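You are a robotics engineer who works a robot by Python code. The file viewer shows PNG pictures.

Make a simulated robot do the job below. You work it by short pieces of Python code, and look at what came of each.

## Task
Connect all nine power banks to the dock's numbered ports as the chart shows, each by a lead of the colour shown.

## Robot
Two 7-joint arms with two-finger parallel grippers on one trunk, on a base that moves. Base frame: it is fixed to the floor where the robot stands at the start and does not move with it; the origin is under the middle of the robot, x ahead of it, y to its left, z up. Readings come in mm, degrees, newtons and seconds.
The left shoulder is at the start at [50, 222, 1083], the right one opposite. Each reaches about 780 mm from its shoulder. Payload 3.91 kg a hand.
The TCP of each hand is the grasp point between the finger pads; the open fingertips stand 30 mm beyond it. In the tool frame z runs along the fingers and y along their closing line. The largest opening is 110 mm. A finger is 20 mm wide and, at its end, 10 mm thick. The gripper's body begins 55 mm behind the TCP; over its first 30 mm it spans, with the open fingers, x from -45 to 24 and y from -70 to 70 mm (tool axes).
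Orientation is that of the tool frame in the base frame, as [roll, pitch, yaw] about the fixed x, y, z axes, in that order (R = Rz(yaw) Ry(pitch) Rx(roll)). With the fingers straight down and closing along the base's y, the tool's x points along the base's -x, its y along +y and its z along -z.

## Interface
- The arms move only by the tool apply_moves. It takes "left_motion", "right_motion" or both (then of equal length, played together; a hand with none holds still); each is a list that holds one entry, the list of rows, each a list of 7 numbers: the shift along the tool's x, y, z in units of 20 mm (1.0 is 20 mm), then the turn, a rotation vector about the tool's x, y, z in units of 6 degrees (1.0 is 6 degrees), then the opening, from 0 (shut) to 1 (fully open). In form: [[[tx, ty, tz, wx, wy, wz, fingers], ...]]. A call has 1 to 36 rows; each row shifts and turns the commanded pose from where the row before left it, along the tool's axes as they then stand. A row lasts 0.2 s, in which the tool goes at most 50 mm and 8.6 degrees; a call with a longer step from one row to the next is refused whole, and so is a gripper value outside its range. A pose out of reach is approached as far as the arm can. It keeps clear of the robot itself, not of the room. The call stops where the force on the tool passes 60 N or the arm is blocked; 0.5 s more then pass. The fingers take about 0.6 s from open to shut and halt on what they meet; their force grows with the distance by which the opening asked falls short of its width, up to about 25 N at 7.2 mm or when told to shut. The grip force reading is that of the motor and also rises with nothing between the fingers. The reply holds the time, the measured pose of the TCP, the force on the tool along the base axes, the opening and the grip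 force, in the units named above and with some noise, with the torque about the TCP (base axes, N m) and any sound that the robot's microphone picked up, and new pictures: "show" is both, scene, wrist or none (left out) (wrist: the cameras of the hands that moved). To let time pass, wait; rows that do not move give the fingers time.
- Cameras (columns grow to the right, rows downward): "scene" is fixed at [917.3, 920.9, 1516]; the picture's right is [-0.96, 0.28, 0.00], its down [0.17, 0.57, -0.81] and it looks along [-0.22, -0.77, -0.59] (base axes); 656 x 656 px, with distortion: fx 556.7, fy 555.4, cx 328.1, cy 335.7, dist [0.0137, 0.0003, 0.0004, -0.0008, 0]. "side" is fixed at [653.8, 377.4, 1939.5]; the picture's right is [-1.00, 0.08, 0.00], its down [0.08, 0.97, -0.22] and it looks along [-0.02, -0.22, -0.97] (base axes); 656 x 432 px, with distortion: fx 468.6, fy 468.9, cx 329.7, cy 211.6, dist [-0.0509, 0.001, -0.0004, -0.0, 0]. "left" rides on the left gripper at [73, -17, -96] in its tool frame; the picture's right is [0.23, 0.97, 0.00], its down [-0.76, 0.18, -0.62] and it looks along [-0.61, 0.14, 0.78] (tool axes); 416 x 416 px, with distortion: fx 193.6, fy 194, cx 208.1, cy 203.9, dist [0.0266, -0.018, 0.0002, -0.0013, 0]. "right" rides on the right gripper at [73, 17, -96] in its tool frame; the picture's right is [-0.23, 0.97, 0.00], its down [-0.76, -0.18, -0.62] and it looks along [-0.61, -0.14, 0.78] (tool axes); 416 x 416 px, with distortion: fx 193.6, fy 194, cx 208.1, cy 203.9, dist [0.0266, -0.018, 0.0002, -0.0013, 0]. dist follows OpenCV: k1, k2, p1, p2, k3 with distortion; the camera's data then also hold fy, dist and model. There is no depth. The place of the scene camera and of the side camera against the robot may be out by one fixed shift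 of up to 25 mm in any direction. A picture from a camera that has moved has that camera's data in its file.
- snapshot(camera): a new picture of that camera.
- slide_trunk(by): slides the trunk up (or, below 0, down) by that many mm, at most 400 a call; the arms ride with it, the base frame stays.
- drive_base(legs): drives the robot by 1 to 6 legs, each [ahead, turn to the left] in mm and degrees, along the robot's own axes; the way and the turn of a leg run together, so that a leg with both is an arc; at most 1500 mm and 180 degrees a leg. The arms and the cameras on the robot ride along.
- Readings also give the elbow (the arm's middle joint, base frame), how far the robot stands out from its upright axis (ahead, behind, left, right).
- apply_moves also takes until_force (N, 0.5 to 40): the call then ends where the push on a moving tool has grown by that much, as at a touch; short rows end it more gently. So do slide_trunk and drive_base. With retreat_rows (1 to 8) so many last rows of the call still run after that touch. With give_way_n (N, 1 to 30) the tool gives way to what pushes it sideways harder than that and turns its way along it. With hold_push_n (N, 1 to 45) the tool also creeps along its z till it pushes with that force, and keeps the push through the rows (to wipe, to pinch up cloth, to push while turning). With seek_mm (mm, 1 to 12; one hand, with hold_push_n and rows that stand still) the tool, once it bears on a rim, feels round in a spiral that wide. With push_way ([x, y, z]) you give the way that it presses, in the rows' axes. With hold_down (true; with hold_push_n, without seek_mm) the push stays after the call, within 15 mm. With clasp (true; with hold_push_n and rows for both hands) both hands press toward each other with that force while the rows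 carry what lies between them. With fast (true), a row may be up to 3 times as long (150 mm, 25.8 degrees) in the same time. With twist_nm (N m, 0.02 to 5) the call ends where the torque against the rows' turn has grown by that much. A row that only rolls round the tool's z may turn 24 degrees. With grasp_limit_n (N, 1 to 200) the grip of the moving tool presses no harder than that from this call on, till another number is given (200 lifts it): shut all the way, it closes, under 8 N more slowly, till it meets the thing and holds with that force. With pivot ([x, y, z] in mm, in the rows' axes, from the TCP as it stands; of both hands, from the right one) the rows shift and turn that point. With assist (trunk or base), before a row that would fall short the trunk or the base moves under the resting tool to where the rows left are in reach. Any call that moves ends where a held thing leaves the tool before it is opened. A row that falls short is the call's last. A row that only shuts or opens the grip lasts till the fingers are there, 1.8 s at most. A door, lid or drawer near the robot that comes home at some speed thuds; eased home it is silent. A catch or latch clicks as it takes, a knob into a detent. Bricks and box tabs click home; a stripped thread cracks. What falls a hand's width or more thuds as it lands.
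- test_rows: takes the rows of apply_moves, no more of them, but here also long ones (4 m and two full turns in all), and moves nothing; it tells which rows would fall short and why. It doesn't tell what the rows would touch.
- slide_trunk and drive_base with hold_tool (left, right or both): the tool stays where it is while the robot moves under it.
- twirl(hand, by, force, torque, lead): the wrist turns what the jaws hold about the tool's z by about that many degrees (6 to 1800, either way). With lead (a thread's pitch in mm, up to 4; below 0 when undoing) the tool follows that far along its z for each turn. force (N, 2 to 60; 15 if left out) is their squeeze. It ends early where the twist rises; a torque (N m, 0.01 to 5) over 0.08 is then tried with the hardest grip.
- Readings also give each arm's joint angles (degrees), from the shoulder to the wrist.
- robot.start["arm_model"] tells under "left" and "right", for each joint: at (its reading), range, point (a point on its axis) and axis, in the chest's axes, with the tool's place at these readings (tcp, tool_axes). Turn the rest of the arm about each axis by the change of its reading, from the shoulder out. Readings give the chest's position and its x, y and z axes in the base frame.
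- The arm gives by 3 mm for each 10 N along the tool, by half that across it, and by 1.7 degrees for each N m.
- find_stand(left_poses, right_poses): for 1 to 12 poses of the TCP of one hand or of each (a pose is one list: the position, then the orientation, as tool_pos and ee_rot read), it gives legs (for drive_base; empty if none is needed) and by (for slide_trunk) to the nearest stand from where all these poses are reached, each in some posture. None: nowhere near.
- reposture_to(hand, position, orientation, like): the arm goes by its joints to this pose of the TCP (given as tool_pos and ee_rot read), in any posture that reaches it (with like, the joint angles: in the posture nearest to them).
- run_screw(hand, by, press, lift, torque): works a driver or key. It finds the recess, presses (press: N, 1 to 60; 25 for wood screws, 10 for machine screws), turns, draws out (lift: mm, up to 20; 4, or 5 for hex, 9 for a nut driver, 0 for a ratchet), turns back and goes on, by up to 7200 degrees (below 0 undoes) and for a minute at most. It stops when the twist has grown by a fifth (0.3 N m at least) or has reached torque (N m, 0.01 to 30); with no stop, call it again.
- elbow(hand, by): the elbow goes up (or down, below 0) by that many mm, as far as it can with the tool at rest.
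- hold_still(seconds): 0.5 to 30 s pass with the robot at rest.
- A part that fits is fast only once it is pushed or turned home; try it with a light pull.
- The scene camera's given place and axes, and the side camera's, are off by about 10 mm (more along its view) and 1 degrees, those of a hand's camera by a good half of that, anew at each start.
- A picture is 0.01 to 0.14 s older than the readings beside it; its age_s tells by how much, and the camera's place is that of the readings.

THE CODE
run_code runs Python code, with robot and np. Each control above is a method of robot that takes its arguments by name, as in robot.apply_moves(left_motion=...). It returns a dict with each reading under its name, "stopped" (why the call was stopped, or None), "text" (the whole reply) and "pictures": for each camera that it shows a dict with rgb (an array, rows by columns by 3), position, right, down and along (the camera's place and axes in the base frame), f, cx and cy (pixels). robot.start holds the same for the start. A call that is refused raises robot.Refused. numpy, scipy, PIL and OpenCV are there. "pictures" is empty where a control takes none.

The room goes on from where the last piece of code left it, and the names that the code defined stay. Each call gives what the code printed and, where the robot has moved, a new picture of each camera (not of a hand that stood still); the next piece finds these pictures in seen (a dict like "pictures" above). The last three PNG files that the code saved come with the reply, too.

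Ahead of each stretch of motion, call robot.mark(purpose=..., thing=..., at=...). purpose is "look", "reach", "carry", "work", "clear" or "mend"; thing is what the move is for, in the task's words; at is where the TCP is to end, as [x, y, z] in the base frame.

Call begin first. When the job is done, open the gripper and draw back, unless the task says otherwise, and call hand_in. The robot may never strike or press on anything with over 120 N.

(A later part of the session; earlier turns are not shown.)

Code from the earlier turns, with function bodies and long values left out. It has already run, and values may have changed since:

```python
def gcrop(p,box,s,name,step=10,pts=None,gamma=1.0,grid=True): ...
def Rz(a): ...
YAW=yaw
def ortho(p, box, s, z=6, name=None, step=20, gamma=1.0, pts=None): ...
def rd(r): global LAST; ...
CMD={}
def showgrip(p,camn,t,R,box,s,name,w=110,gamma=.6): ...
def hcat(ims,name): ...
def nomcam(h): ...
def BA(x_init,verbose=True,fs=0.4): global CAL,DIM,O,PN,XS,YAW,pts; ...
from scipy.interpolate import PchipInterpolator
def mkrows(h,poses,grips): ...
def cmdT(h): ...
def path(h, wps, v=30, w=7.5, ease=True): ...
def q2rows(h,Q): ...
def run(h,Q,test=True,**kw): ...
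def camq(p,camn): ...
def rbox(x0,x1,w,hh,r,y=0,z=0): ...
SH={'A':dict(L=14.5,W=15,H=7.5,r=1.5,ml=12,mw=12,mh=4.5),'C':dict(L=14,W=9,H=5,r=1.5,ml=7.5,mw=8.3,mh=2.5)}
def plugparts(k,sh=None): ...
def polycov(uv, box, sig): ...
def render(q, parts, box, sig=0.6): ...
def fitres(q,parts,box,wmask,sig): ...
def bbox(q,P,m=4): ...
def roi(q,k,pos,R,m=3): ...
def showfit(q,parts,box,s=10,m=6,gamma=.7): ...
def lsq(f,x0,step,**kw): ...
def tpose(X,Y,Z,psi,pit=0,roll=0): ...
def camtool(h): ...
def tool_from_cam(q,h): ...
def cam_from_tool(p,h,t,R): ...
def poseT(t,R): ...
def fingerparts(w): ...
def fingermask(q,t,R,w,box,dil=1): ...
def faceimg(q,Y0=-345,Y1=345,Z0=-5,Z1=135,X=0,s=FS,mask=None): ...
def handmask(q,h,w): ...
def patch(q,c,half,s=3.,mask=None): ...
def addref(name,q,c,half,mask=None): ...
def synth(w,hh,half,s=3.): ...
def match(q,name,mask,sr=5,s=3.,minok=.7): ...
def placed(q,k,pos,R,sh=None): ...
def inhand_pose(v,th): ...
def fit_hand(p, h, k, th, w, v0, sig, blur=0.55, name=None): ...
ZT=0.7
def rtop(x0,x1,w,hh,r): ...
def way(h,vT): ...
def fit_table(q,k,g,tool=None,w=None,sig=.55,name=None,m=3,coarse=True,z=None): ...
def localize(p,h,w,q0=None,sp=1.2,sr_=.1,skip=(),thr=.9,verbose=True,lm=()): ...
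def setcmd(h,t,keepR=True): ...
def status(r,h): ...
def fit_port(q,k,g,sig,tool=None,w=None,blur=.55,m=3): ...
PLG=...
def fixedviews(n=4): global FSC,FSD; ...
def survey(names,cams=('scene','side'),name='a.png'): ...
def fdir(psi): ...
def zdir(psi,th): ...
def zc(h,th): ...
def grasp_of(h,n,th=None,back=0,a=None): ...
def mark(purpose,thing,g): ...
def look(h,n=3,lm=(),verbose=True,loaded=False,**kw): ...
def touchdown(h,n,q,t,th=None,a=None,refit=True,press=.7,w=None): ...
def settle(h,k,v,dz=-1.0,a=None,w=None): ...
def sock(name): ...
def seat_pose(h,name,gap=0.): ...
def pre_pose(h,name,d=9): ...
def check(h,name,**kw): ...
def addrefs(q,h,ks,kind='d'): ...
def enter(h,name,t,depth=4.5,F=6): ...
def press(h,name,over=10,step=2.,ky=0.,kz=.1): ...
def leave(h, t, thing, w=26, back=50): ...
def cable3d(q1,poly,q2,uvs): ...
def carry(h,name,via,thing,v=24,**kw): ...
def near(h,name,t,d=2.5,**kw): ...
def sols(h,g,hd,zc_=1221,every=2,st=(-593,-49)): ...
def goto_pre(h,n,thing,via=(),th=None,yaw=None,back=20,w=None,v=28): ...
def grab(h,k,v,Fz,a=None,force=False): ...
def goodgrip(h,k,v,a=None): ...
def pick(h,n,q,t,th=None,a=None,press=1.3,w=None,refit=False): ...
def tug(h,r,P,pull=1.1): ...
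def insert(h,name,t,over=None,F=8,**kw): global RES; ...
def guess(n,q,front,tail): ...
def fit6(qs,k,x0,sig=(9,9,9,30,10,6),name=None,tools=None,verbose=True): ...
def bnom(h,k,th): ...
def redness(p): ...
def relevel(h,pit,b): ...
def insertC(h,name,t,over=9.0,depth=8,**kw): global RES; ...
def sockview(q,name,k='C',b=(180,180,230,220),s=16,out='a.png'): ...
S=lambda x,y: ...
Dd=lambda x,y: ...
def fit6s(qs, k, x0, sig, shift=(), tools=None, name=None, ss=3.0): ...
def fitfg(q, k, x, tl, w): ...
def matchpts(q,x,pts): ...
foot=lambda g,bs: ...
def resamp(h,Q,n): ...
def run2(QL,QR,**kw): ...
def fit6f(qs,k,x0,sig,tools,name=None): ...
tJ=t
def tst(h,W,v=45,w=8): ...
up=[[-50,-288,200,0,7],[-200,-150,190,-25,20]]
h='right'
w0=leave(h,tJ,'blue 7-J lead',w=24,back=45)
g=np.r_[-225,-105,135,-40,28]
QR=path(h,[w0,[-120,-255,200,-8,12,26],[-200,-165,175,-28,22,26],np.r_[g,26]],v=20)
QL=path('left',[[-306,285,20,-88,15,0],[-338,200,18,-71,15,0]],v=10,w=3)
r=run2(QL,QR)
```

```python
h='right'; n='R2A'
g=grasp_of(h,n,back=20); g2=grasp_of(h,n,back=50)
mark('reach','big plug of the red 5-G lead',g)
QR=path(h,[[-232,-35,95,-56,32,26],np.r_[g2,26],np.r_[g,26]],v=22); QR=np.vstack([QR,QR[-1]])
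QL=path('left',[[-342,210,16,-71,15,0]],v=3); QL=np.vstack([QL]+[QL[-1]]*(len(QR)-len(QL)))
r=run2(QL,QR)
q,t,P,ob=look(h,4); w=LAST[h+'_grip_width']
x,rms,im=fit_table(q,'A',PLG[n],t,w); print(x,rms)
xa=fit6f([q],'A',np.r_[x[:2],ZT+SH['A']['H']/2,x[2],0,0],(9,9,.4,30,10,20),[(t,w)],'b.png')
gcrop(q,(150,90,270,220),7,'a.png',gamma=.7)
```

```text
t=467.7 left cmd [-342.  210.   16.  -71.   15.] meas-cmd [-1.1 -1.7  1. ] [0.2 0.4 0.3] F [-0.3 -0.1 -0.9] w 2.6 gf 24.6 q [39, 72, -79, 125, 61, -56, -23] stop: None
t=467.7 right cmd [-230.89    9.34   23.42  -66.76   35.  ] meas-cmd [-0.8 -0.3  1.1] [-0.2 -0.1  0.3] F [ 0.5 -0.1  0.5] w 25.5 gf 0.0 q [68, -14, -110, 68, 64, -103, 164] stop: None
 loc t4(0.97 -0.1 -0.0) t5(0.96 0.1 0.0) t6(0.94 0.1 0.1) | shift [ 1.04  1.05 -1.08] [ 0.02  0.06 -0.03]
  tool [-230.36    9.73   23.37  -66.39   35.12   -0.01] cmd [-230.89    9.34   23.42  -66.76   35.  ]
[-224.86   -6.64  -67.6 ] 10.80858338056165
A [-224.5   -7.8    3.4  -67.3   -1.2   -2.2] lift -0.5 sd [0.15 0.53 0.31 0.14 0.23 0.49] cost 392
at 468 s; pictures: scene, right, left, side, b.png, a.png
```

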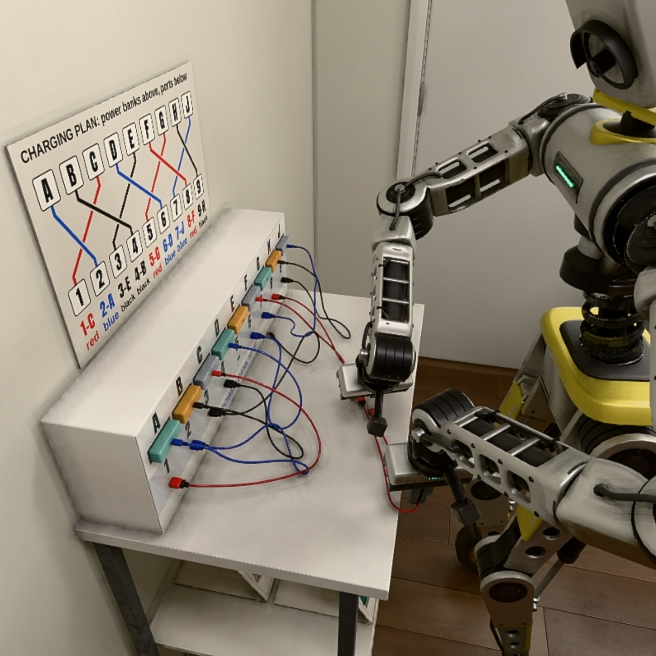

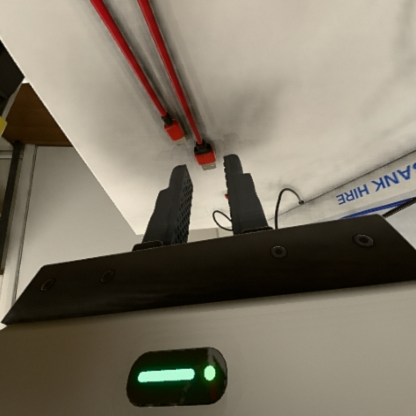

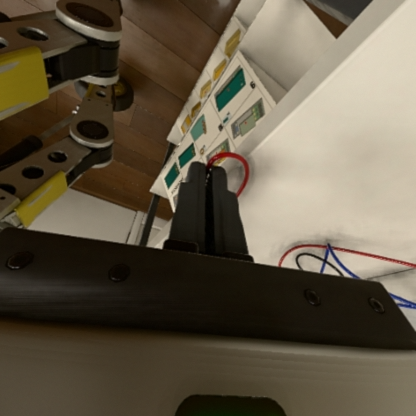

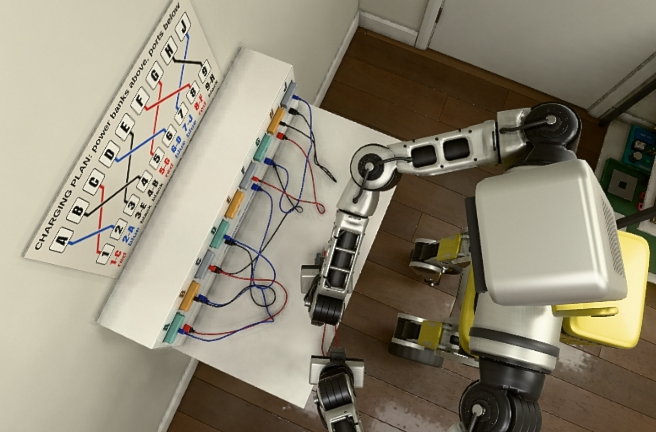

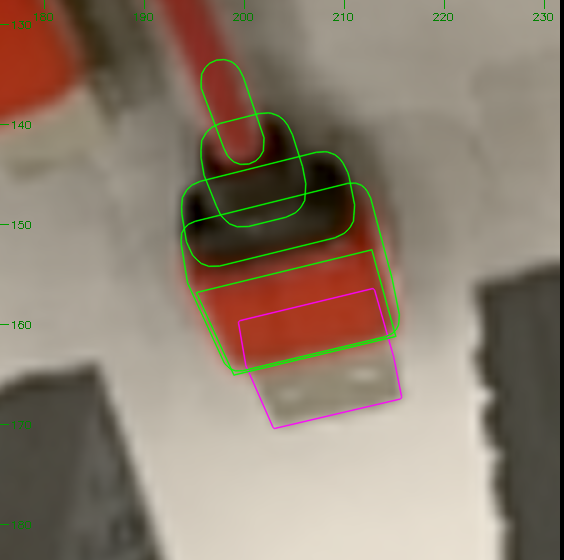

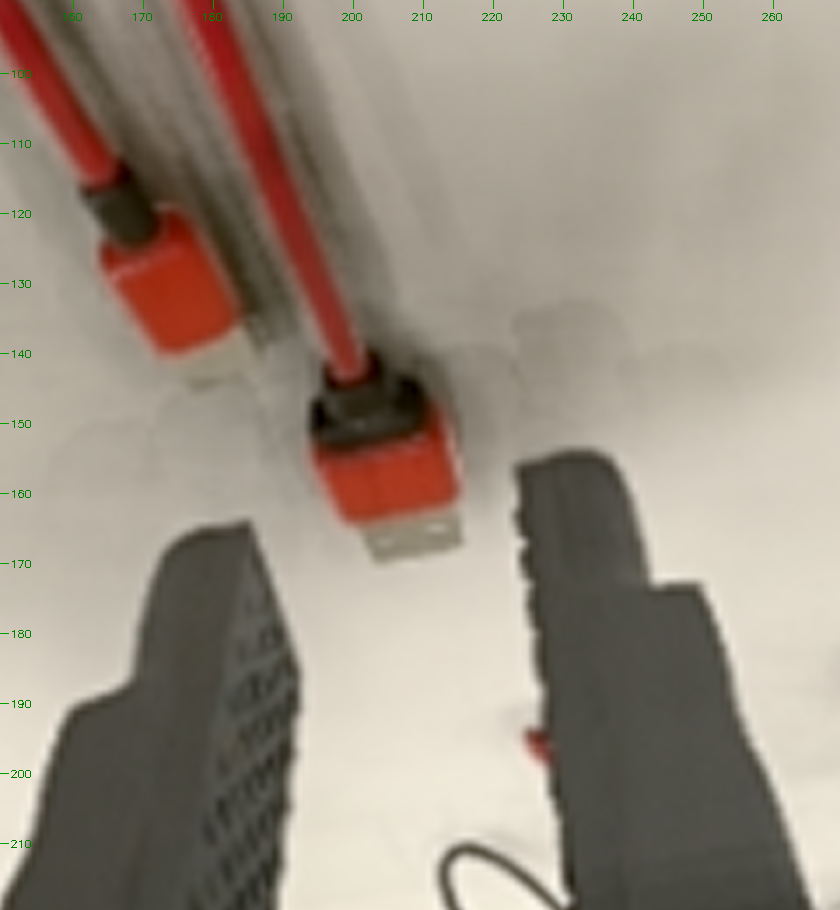

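```python
PLG['R2A']=np.array([-224.6,-7.3,-67.2]); LIFT=0
ok=pick('right','R2A',q,t,a=11.1,press=1.1); print(ok)
```

```text
t=469.2 right cmd [-228.53    3.09    5.94  -67.2    35.  ] meas-cmd [-1.4 -1.4  1.4] [-0. -0.  0.] F [0.4 0.4 0.3] w 25.5 gf 0.1 q [66, -13, -111, 67, 63, -101, 164] stop: None
  in hand [10.34 -0.85 -3.09 -0.    0.68] Fz 0.28
t=469.9 right cmd [-228.53    3.09    4.94  -67.2    35.  ] meas-cmd [-1.3 -1.4  2.4] [-0.1 -0.  -0.1] F [-0.1 -0.1  3.4] w 25.5 gf 0.0 q [66, -13, -111, 67, 63, -101, 164] stop: None
  in hand [10.23 -0.91 -3.09 -0.    0.69] Fz 3.37
t=471.3 right cmd [-228.53    3.09    5.48  -67.2    35.  ] meas-cmd [-1.5 -1.4  1.9] [ 0.1 -0.  -0.5] F [0.1 1.7 2.7] w 14.8 gf 24.6 q [66, -13, -111, 67, 63, -101, 164] stop: None
  held [11.48 -0.44 -3.09 -0.    0.15]
True
at 471 s; pictures: scene, right, side, b.png
```

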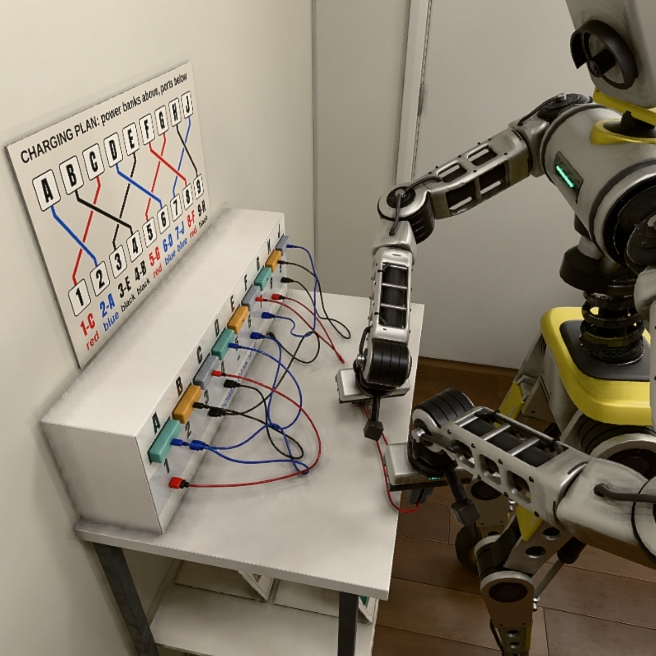

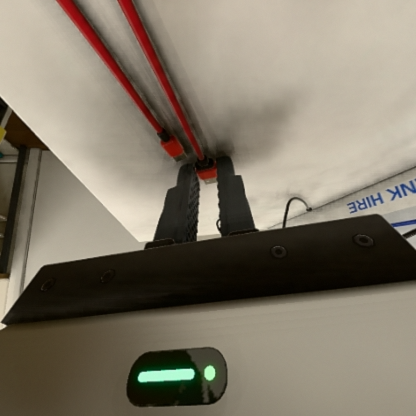

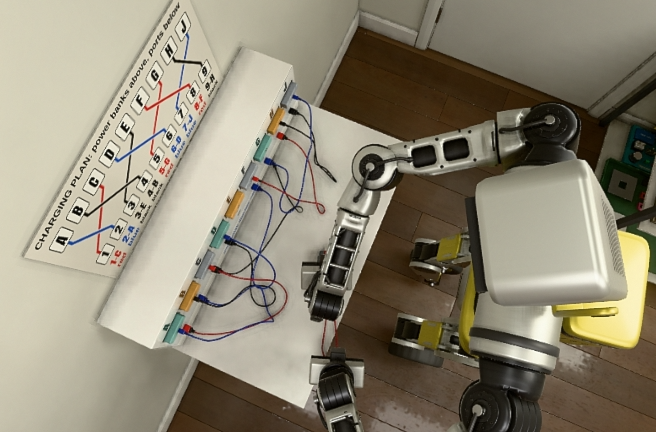

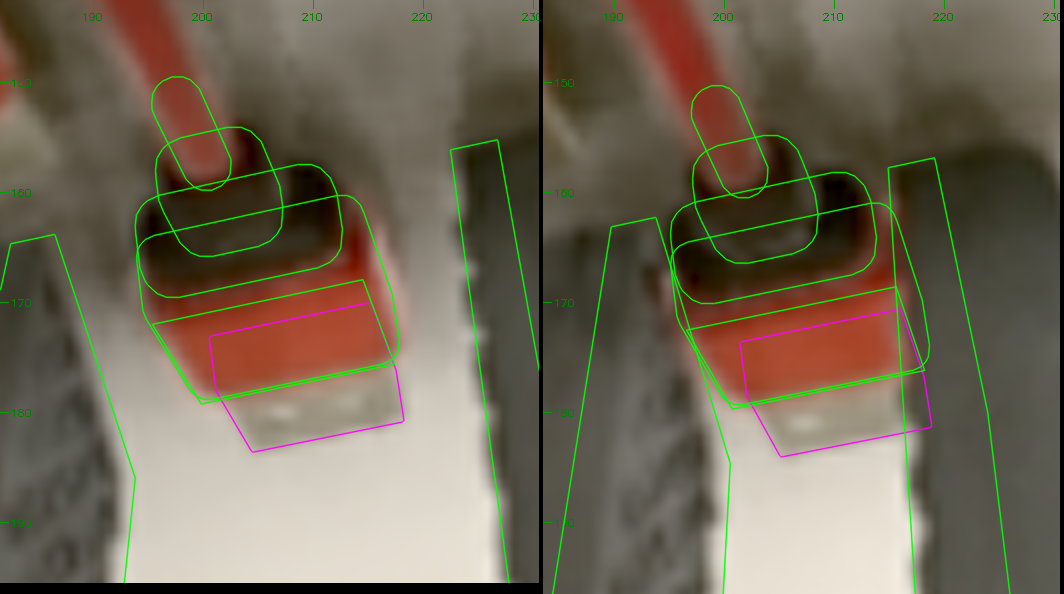

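```python
h='right'; tg=pre_pose(h,'5') if True else None; print(tg)
WR=np.array([cmdT('right'),[-222,6,50,-52,35],[-185,3,110,-28,35],[-108,0,126,-6,35],[-57,0,96,0,35],tg])
WL=np.array([cmdT('left'),[-326,184,20,-81,16],[-286,140,28,-98,18],[-243,102,28,-111,20],[-235,94,26,-115,20],[-234,93,25,-115,20]])
def sync(WL,WR,v=22,w=6):
    c=np.max([np.linalg.norm(np.diff(W[:,:3],axis=0),axis=1)/v for W in (WL,WR)]+[np.abs(np.diff(W[:,3]))/w for W in (WL,WR)],axis=0)
    u=np.r_[0,np.cumsum(c)]; n=int(np.ceil(u[-1]+1.5)); st=np.ones(n); st[0]=.5; st[-1]=.35; st[-2]=.7; cs=np.cumsum(st)/st.sum()*u[-1]
    return [np.c_[PchipInterpolator(u,W)(cs),np.zeros(n)] for W in (WL,WR)]
QL,QR=sync(WL,WR)
for a,b in zip(QL,QR):
    tail=b[:3]-fdir(b[3])*14; rear=a[:3]-fdir(a[3])*10; d=tail-rear; dr=np.degrees(np.arctan2(d[1],d[0])); bend=np.radians((a[3]+180-dr)%360)
    need=np.linalg.norm(d)+12*(bend-np.sin(bend))+25*(lambda x:x-np.sin(x))(abs(np.radians(dr-b[3])))
    print(a[:4].round(0),b[:4].round(0),'need %.0f'%need)
pl,rl=q2rows('left',QL); pr,rr=q2rows('right',QR); print(robot.test_rows(left_motion=[rl],right_motion=[rr])['text'])
```

```text
[-32.48   0.4   62.84   0.    35.  ]
[-340.  205.   17.  -73.] [-228.    4.   14.  -64.] need 259
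[-334.  196.   18.  -77.] [-226.    5.   31.  -59.] need 246
[-327.  186.   20.  -80.] [-223.    6.   47.  -53.] need 235
[-319.  175.   22.  -84.] [-218.    6.   64.  -47.] need 226
[-310.  165.   24.  -88.] [-210.    5.   80.  -42.] need 219
[-300.  154.   26.  -93.] [-201.    4.   96.  -36.] need 213
[-290.  144.   28.  -97.] [-190.    3.  107.  -30.] need 209
[-279.  133.   28. -100.] [-176.    2.  114.  -24.] need 204
[-266.  122.   28. -104.] [-156.    1.  120.  -18.] need 200
[-253.  111.   28. -108.] [-134.    1.  124.  -12.] need 199
[-244.  103.   28. -110.] [-113.    0.  126.   -7.] need 201
[-240.   99.   28. -112.] [-93.   0. 123.  -4.] need 205
[-237.   96.   27. -114.] [-75.   0. 111.  -1.] need 207
[-235.   94.   26. -115.] [-58.   0.  97.  -0.] need 212
[-234.   93.   25. -115.] [-44.   0.  82.   0.] need 216
[-234.   93.   25. -115.] [-36.   0.  70.   0.] need 220
[-234.   93.   25. -115.] [-32.   0.  63.   0.] need 221
every row is in reach
at 471 s; pictures: scene, side
```

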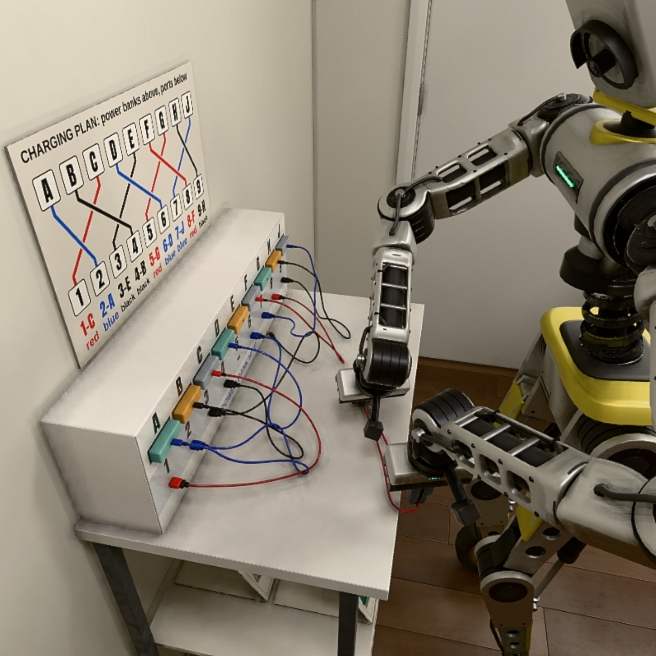

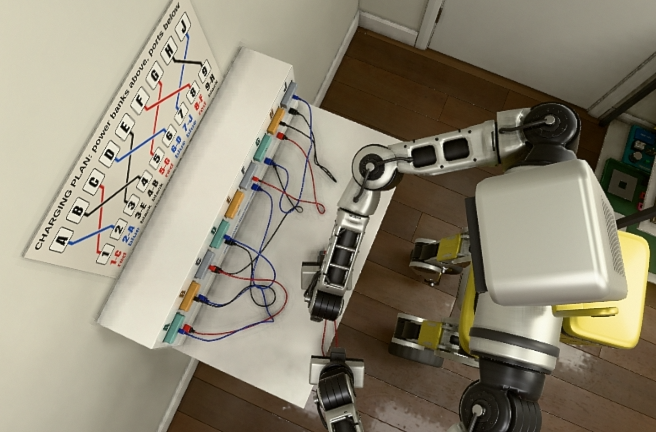

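```python
WL=np.array([cmdT('left'),[-332,193,19,-80,16],[-302,158,26,-96,18],[-258,118,28,-110,20],[-240,100,26,-115,20],[-238,98,25,-115,20]])
QL,QR=sync(WL,WR,v=19,w=5.5); QL=np.vstack([QL,QL[-1],QL[-1]]); QR=np.vstack([QR,QR[-1],QR[-1]])
mark('carry','big plug of the red lead, to port 5',tg)
r=run2(QL,QR)
if r and not r['stopped']:
    q,t,P,ob=check('right','5')
    fixedviews(4); gcrop(FSC,(200,300,430,480),5,'b.png',gamma=.75)
```

```text
t=475.8 left cmd [-238.   98.   25. -115.   20.] meas-cmd [-0.6 -1.   0.7] [0.5 0.4 0.4] F [-0.4  0.2 -0.1] w 2.6 gf 24.8 q [54, 38, -80, 97, 80, -74, -68] stop: None
t=475.8 right cmd [-32.48   0.4   62.84  -0.    35.  ] meas-cmd [-1.5 -3.1  2.7] [-0.1  0.  -0.4] F [-0.  -0.1 -0.1] w 14.8 gf 25.4 q [84, 8, -117, 79, 49, -62, 100] stop: None
 loc d4(0.96 -0.1 -0.1) t1(0.92 0.0 -0.0) t2(0.93 -0.0 0.0) t5(0.94 0.2 -0.1) d6(0.98 0.0 0.0) d7(0.97 -0.0 0.0) | shift [ 0.2  -0.38 -0.52] [ 0.   -0.02 -0.04]
  tool [-33.33  -3.27  65.23  -0.34  34.94  -0.08] cmd [-32.48   0.4   62.84  -0.    35.  ]
  held was [11.48 -0.44 -3.09 -0.    0.15] now [11.39 -0.05 -3.09 -0.    0.06] [11.48 -0.03 -3.14  0.44  0.05]
  off [-0.86 -3.67  2.4  -0.34 -0.06]
at 476 s; pictures: scene, right, left, side, a.png, b.png
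```

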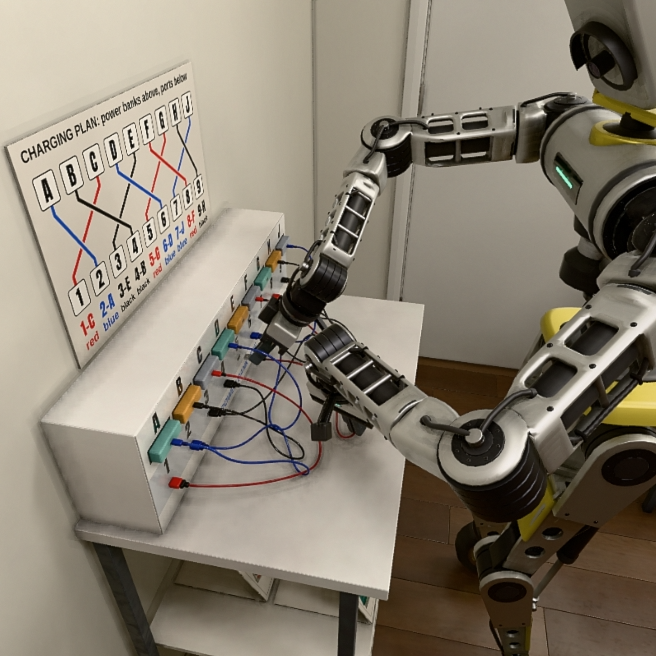

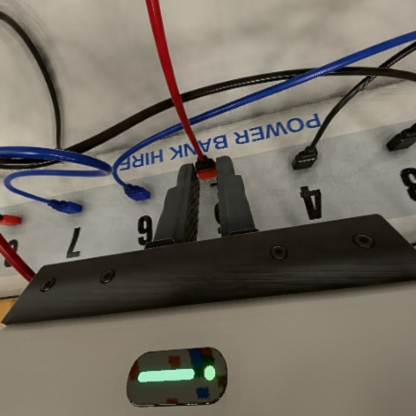

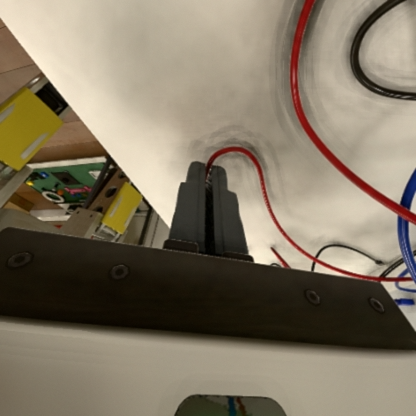

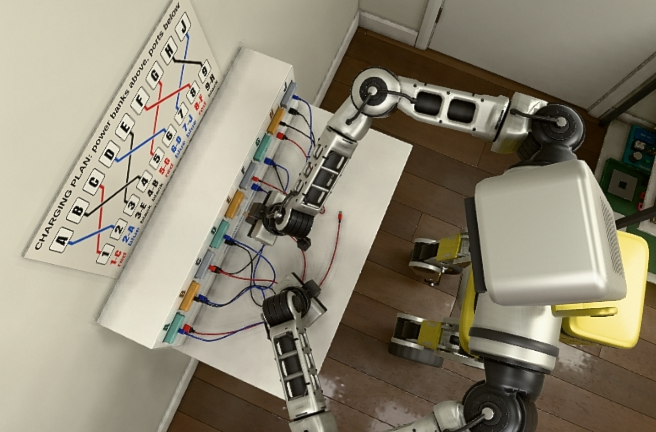

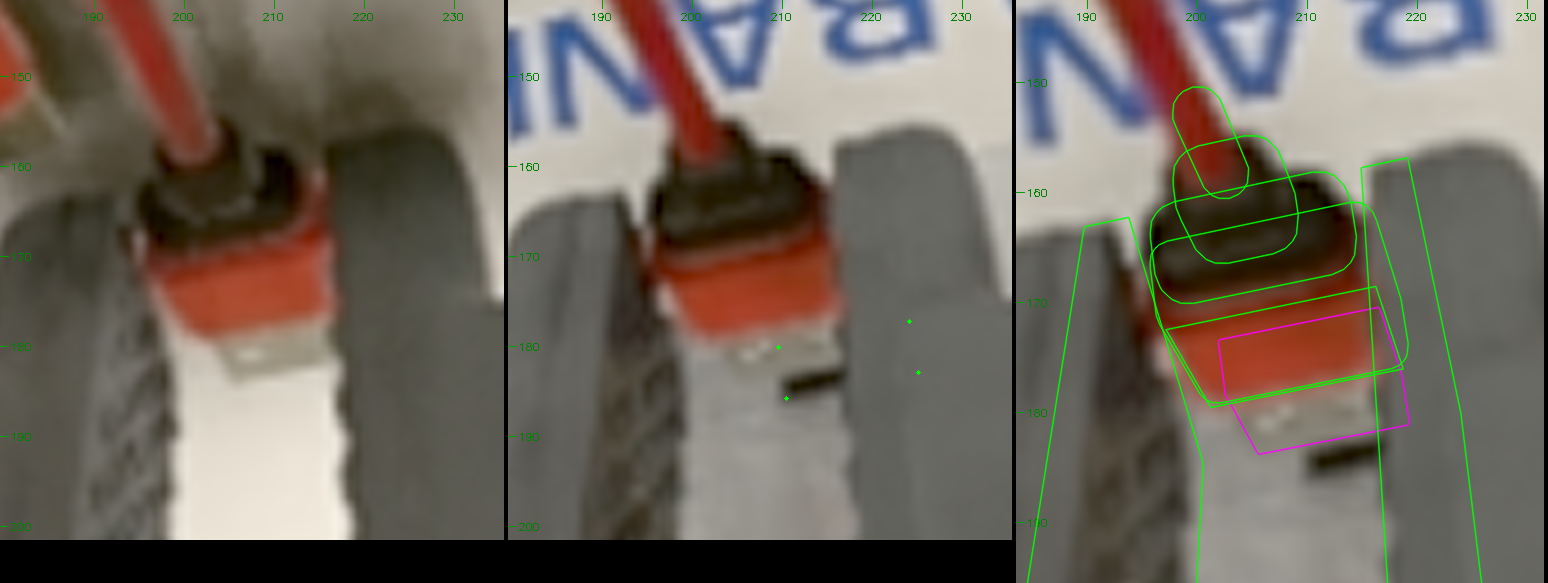

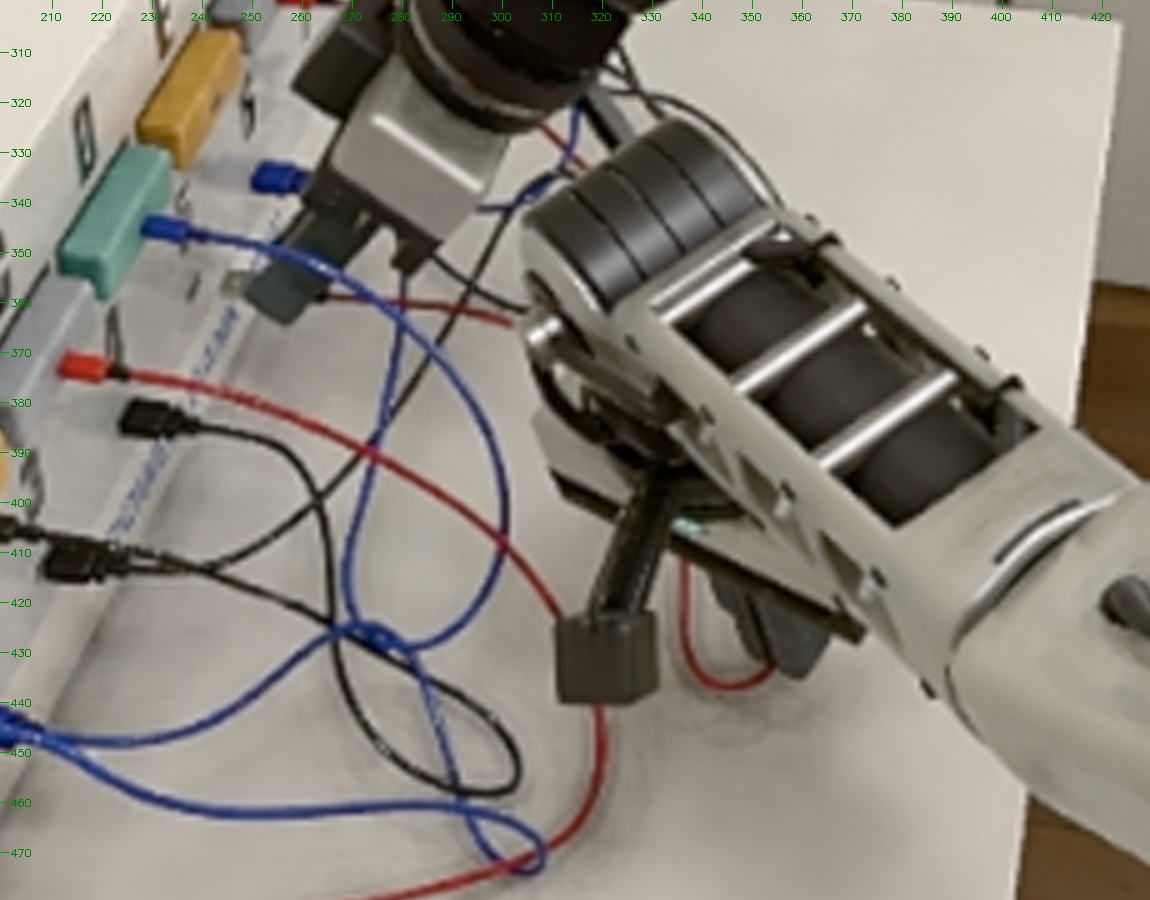

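```python
tb=(0.7*t[0]+0.3*CMD['right'][0]+0.3*30*(CMD['right'][1][:,2]-t[1][:,2]),t[1])
ok=insert('right','5',tb); print(ok); q,t,P,r=RES
```

```text
t=476.7 right cmd [-25.98   0.4   62.84   0.34  35.06] meas-cmd [-0.4 -0.2  0.4] [ 0.  -0.3 -0.2] F [-0.4 -0.7  0.7] w 14.8 gf 25.6 q [83, 7, -116, 76, 49, -61, 99] stop: None
 loc d4(0.96 -0.1 -0.0) t1(0.92 0.0 0.0) t2(0.93 -0.0 0.0) t5(0.94 0.2 -0.1) d6(0.98 0.0 -0.0) d7(0.96 -0.0 0.1) | shift [ 0.23 -0.7  -0.29] [-0.01 -0.05 -0.03]
  tool [-25.24  -0.59  62.52   0.02  35.42  -0.05] cmd [-25.98   0.4   62.84   0.34  35.06]
  off [ 0.74 -0.99 -0.31  0.02  0.42]
t=478.3 right cmd [-18.48   0.4   62.84   0.34  35.06] meas-cmd [-2.7  0.4  0.4] [ 0.  -0.1 -0.2] F [-1.5  0.1 -1.5] w 14.8 gf 24.8 q [83, 7, -116, 75, 50, -60, 98] stop: None
  depth 2.3 tool [-21.18   0.55  62.71   0.05  35.21  -0.01]
t=480.5 right cmd [-2.98  0.4  63.69  0.34 35.06] meas-cmd [-8.5  1.1 -0.1] [-0.2  0.7 -0.3] F [-10.9  -3.9   0.1] w 14.8 gf 25.0 q [82, 6, -115, 71, 52, -60, 94] stop: None
  > heard: snap
  gap -0.24 tool [-11.23   0.67  62.89  -0.09  34.43  -0.25]
t=481.4 right cmd [-9.68  0.4  63.18  0.34 35.06] meas-cmd [-2.1  1.1 -0.1] [-0.1 -0.1 -0.5] F [-0.3 -1.9 -0.4] w 14.8 gf 25.6 q [82, 6, -116, 71, 50, -59, 96] stop: None
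  moved under pull 0.11 [-11.12   0.68  62.64  -0.14  35.21  -0.15]
True
at 481 s; pictures: scene, right, side, a.png
```

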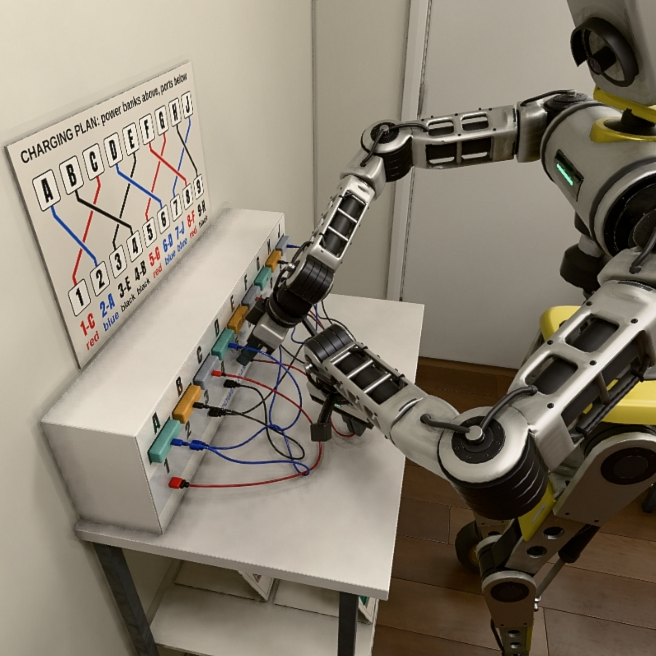

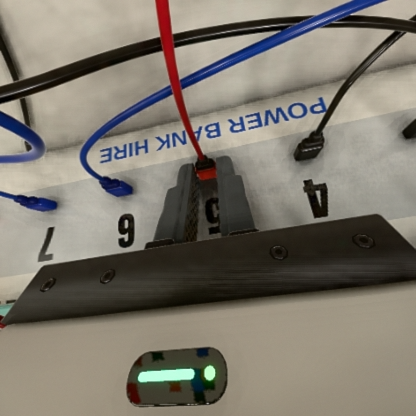

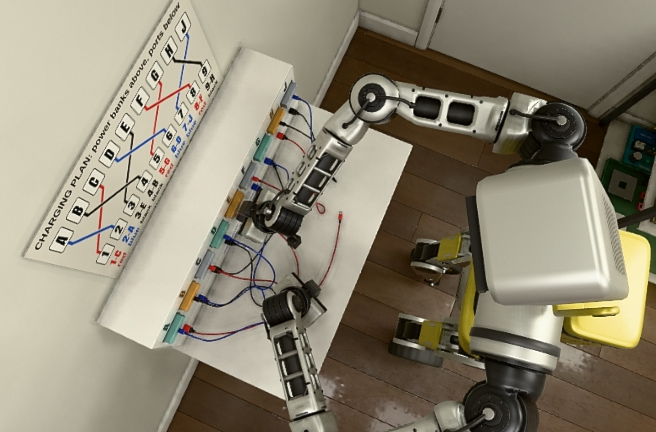

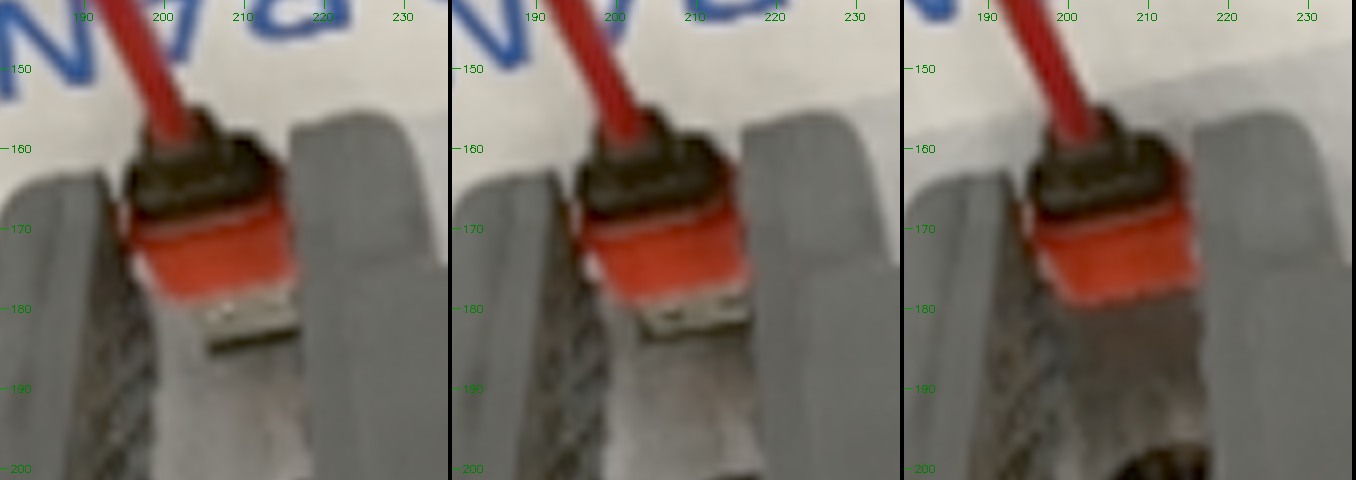

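```python
h='right'; c=cmdT(h); P0=P.copy()
mark('work','light pull on the red plug in port 5',c-[4,0,0,0,0])
r=run(h,[np.r_[c-[2.5,0,0,0,0],0]]+[np.r_[c-[4.2,0,0,0,0],0]]*3,show='none'); print(np.array(r['right_mean force'])@Rz(YAW))
q,t,P,ob=look(h,3,verbose=False); print('moved',P[0]-P0[0])
if P[0]-P0[0]>-1.0:
    r=run(h,[np.r_[c-[2,0,0,0,0],0]],show='none')
    w0=leave(h,t,'big red plug in port 5',w=26,back=55)
    g=np.r_[-165,-46,62,-25,40]
    mark('reach','black 3-E lead, to draw its small plug out',g)
    QR=path(h,[w0,[-90,-8,140,-4,35,18],[-160,-30,125,-16,38,16],np.r_[g,16]],v=22); QR=np.vstack([QR,QR[-1]])
    QL=path('left',[[-227,122,25,-140,20,0]],v=6,w=3.5); QL=np.vstack([QL]+[QL[-1]]*max(0,len(QR)-len(QL)))
    r=run2(QL,QR)
    if r:
        q,t,P,ob=look(h,4); gcrop(q,(100,60,320,250),5,'c.png',gamma=.7)
        fixedviews(5); ortho(FSD,(-380,20,-200,240),2.6,z=4,name='b.png',step=20,gamma=.8); gcrop(FSC,(245,295,365,415),9,'a.png',gamma=.75)
```

```text
t=482.3 right cmd [-13.88   0.4   63.18   0.34  35.06] meas-cmd [ 2.2  2.  -0.6] [-0.1 -0.5 -0.3] F [ 7.5  0.1 -2.2] w 14.7 gf 24.8 q [82, 6, -116, 72, 49, -59, 96] stop: None
[ 7.55  0.14 -2.25]
Traceback (most recent call last):
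  File "code49", line 35, in look
    p=avgsnap(h,n); w=LAST[h+'_grip_width']; t1=tool_from_cam(corr(p,CAL[h]),h); t2=toolpose(LAST,h)
                                                ~~~~~~~~~~~~~^^^^^^^^^^^^^^^^^^
  File "code28", line 5, in tool_from_cam
    m=camtool(h); R=Rc(q)@Rc(m).T; return q['position']-R@m['position'],R
  File "code28", line 3, in camtool
    def camtool(h): return corr(nomcam(h),CAL[h])
                                ~~~~~~^^^
  File "code24", line 5, in nomcam
    p={k:P0[h][k] for k in('f','fy','cx','cy','dist')}; p.update(position=np.array([73,17.*s,-96]),right=rg,down=np.cross(al,rg),along=al); return p
         ~~^^^
IndexError: only integers, slices (`:`), ellipsis (`...`), numpy.newaxis (`None`) and integer or boolean arrays are valid indices
at 482 s; pictures: scene, side
```

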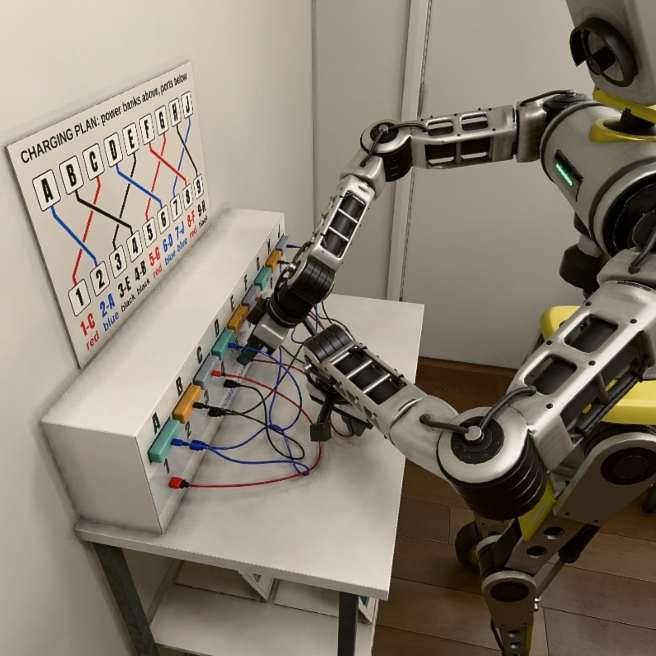

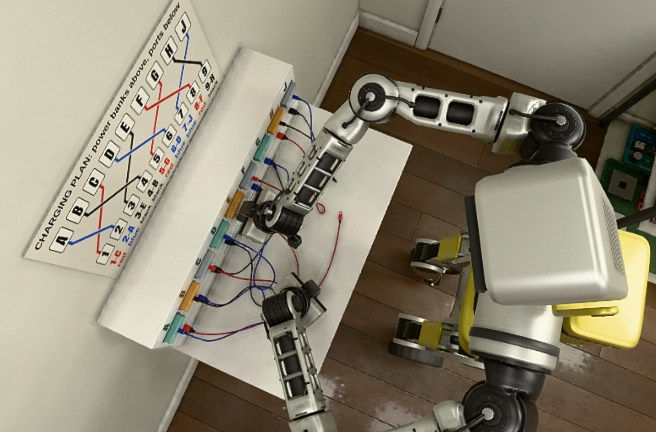

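```python
Pprev=P0.copy(); P0=robot.start['pictures']; print(P0.keys())
q,t,P,ob=look(h,3); print('moved',P[0]-Pprev[0]); gcrop(q,(180,142,236,202),8,'a.png',gamma=.6)
```

```text
dict_keys(['scene', 'right', 'left', 'side'])
 loc d4(0.96 -0.2 0.1) t1(0.92 0.0 -0.0) t2(0.93 -0.0 0.0) t5(0.93 0.2 -0.2) t6(0.92 0.2 -0.1) d6(0.98 0.0 -0.0) d7(0.97 -0.0 0.1) | shift [ 0.75 -0.96 -0.46] [-0.01 -0.06  0.03]
  tool [-11.14   0.65  62.5   -0.03  35.62  -0.06] cmd [-13.88   0.4   63.18   0.34  35.06]
moved -0.016366423346793724
at 482 s; pictures: a.png
```

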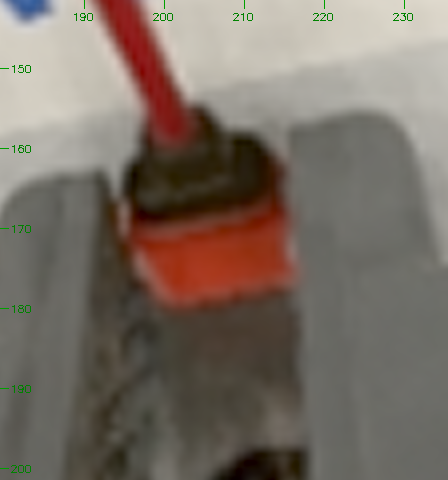

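```python
h='right'
w0=leave(h,t,'big red plug in port 5',w=26,back=55)
g=np.r_[-165,-46,62,-25,40]
mark('reach','black 3-E lead, to draw its small plug out',g)
QR=path(h,[w0,[-90,-8,140,-4,35,18],[-160,-30,125,-16,38,16],np.r_[g,16]],v=22); QR=np.vstack([QR,QR[-1]])
QL=path('left',[[-227,122,25,-140,20,0]],v=6,w=3.5); QL=np.vstack([QL]+[QL[-1]]*max(0,len(QR)-len(QL)))
r=run2(QL,QR)
if r:
    q,t,P,ob=look(h,4); gcrop(q,(100,60,320,250),5,'c.png',gamma=.7)
    fixedviews(5); ortho(FSD,(-380,20,-200,240),2.6,z=4,name='b.png',step=20,gamma=.8); gcrop(FSC,(245,295,365,415),9,'a.png',gamma=.75)
```

```text
t=483.8 right cmd [-13.88   0.4   63.18   0.34  35.06] meas-cmd [ 2.1  2.3 -0.6] [-0.1 -0.5 -0.3] F [-0.2 -0.1  0.1] w 25.8 gf 0.0 q [82, 6, -116, 72, 50, -59, 96] stop: None
t=486.8 left cmd [-227.  122.   25. -140.   20.] meas-cmd [-1.7 -0.6  1.3] [0.4 0.2 0.5] F [-0.2 -0.2  0. ] w 2.6 gf 25.1 q [58, 34, -81, 87, 84, -82, -98] stop: None
t=486.8 right cmd [-165.  -46.   62.  -25.   40.] meas-cmd [-3.   1.2 -0.5] [ 0.2  0.  -0.1] F [-0.1  0.4  0.5] w 16.7 gf 0.0 q [79, 4, -119, 99, 46, -94, 141] stop: None
 loc d4(0.98 -0.0 -0.0) t5(0.95 0.4 -0.1) | shift [ 1.44  0.61 -1.11] [0.04 0.02 0.01]
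  tool [-167.35  -44.27   60.37  -25.14   39.92    0.12] cmd [-165.  -46.   62.  -25.   40.]
at 487 s; pictures: scene, right, left, side, c.png, b.png, a.png
```

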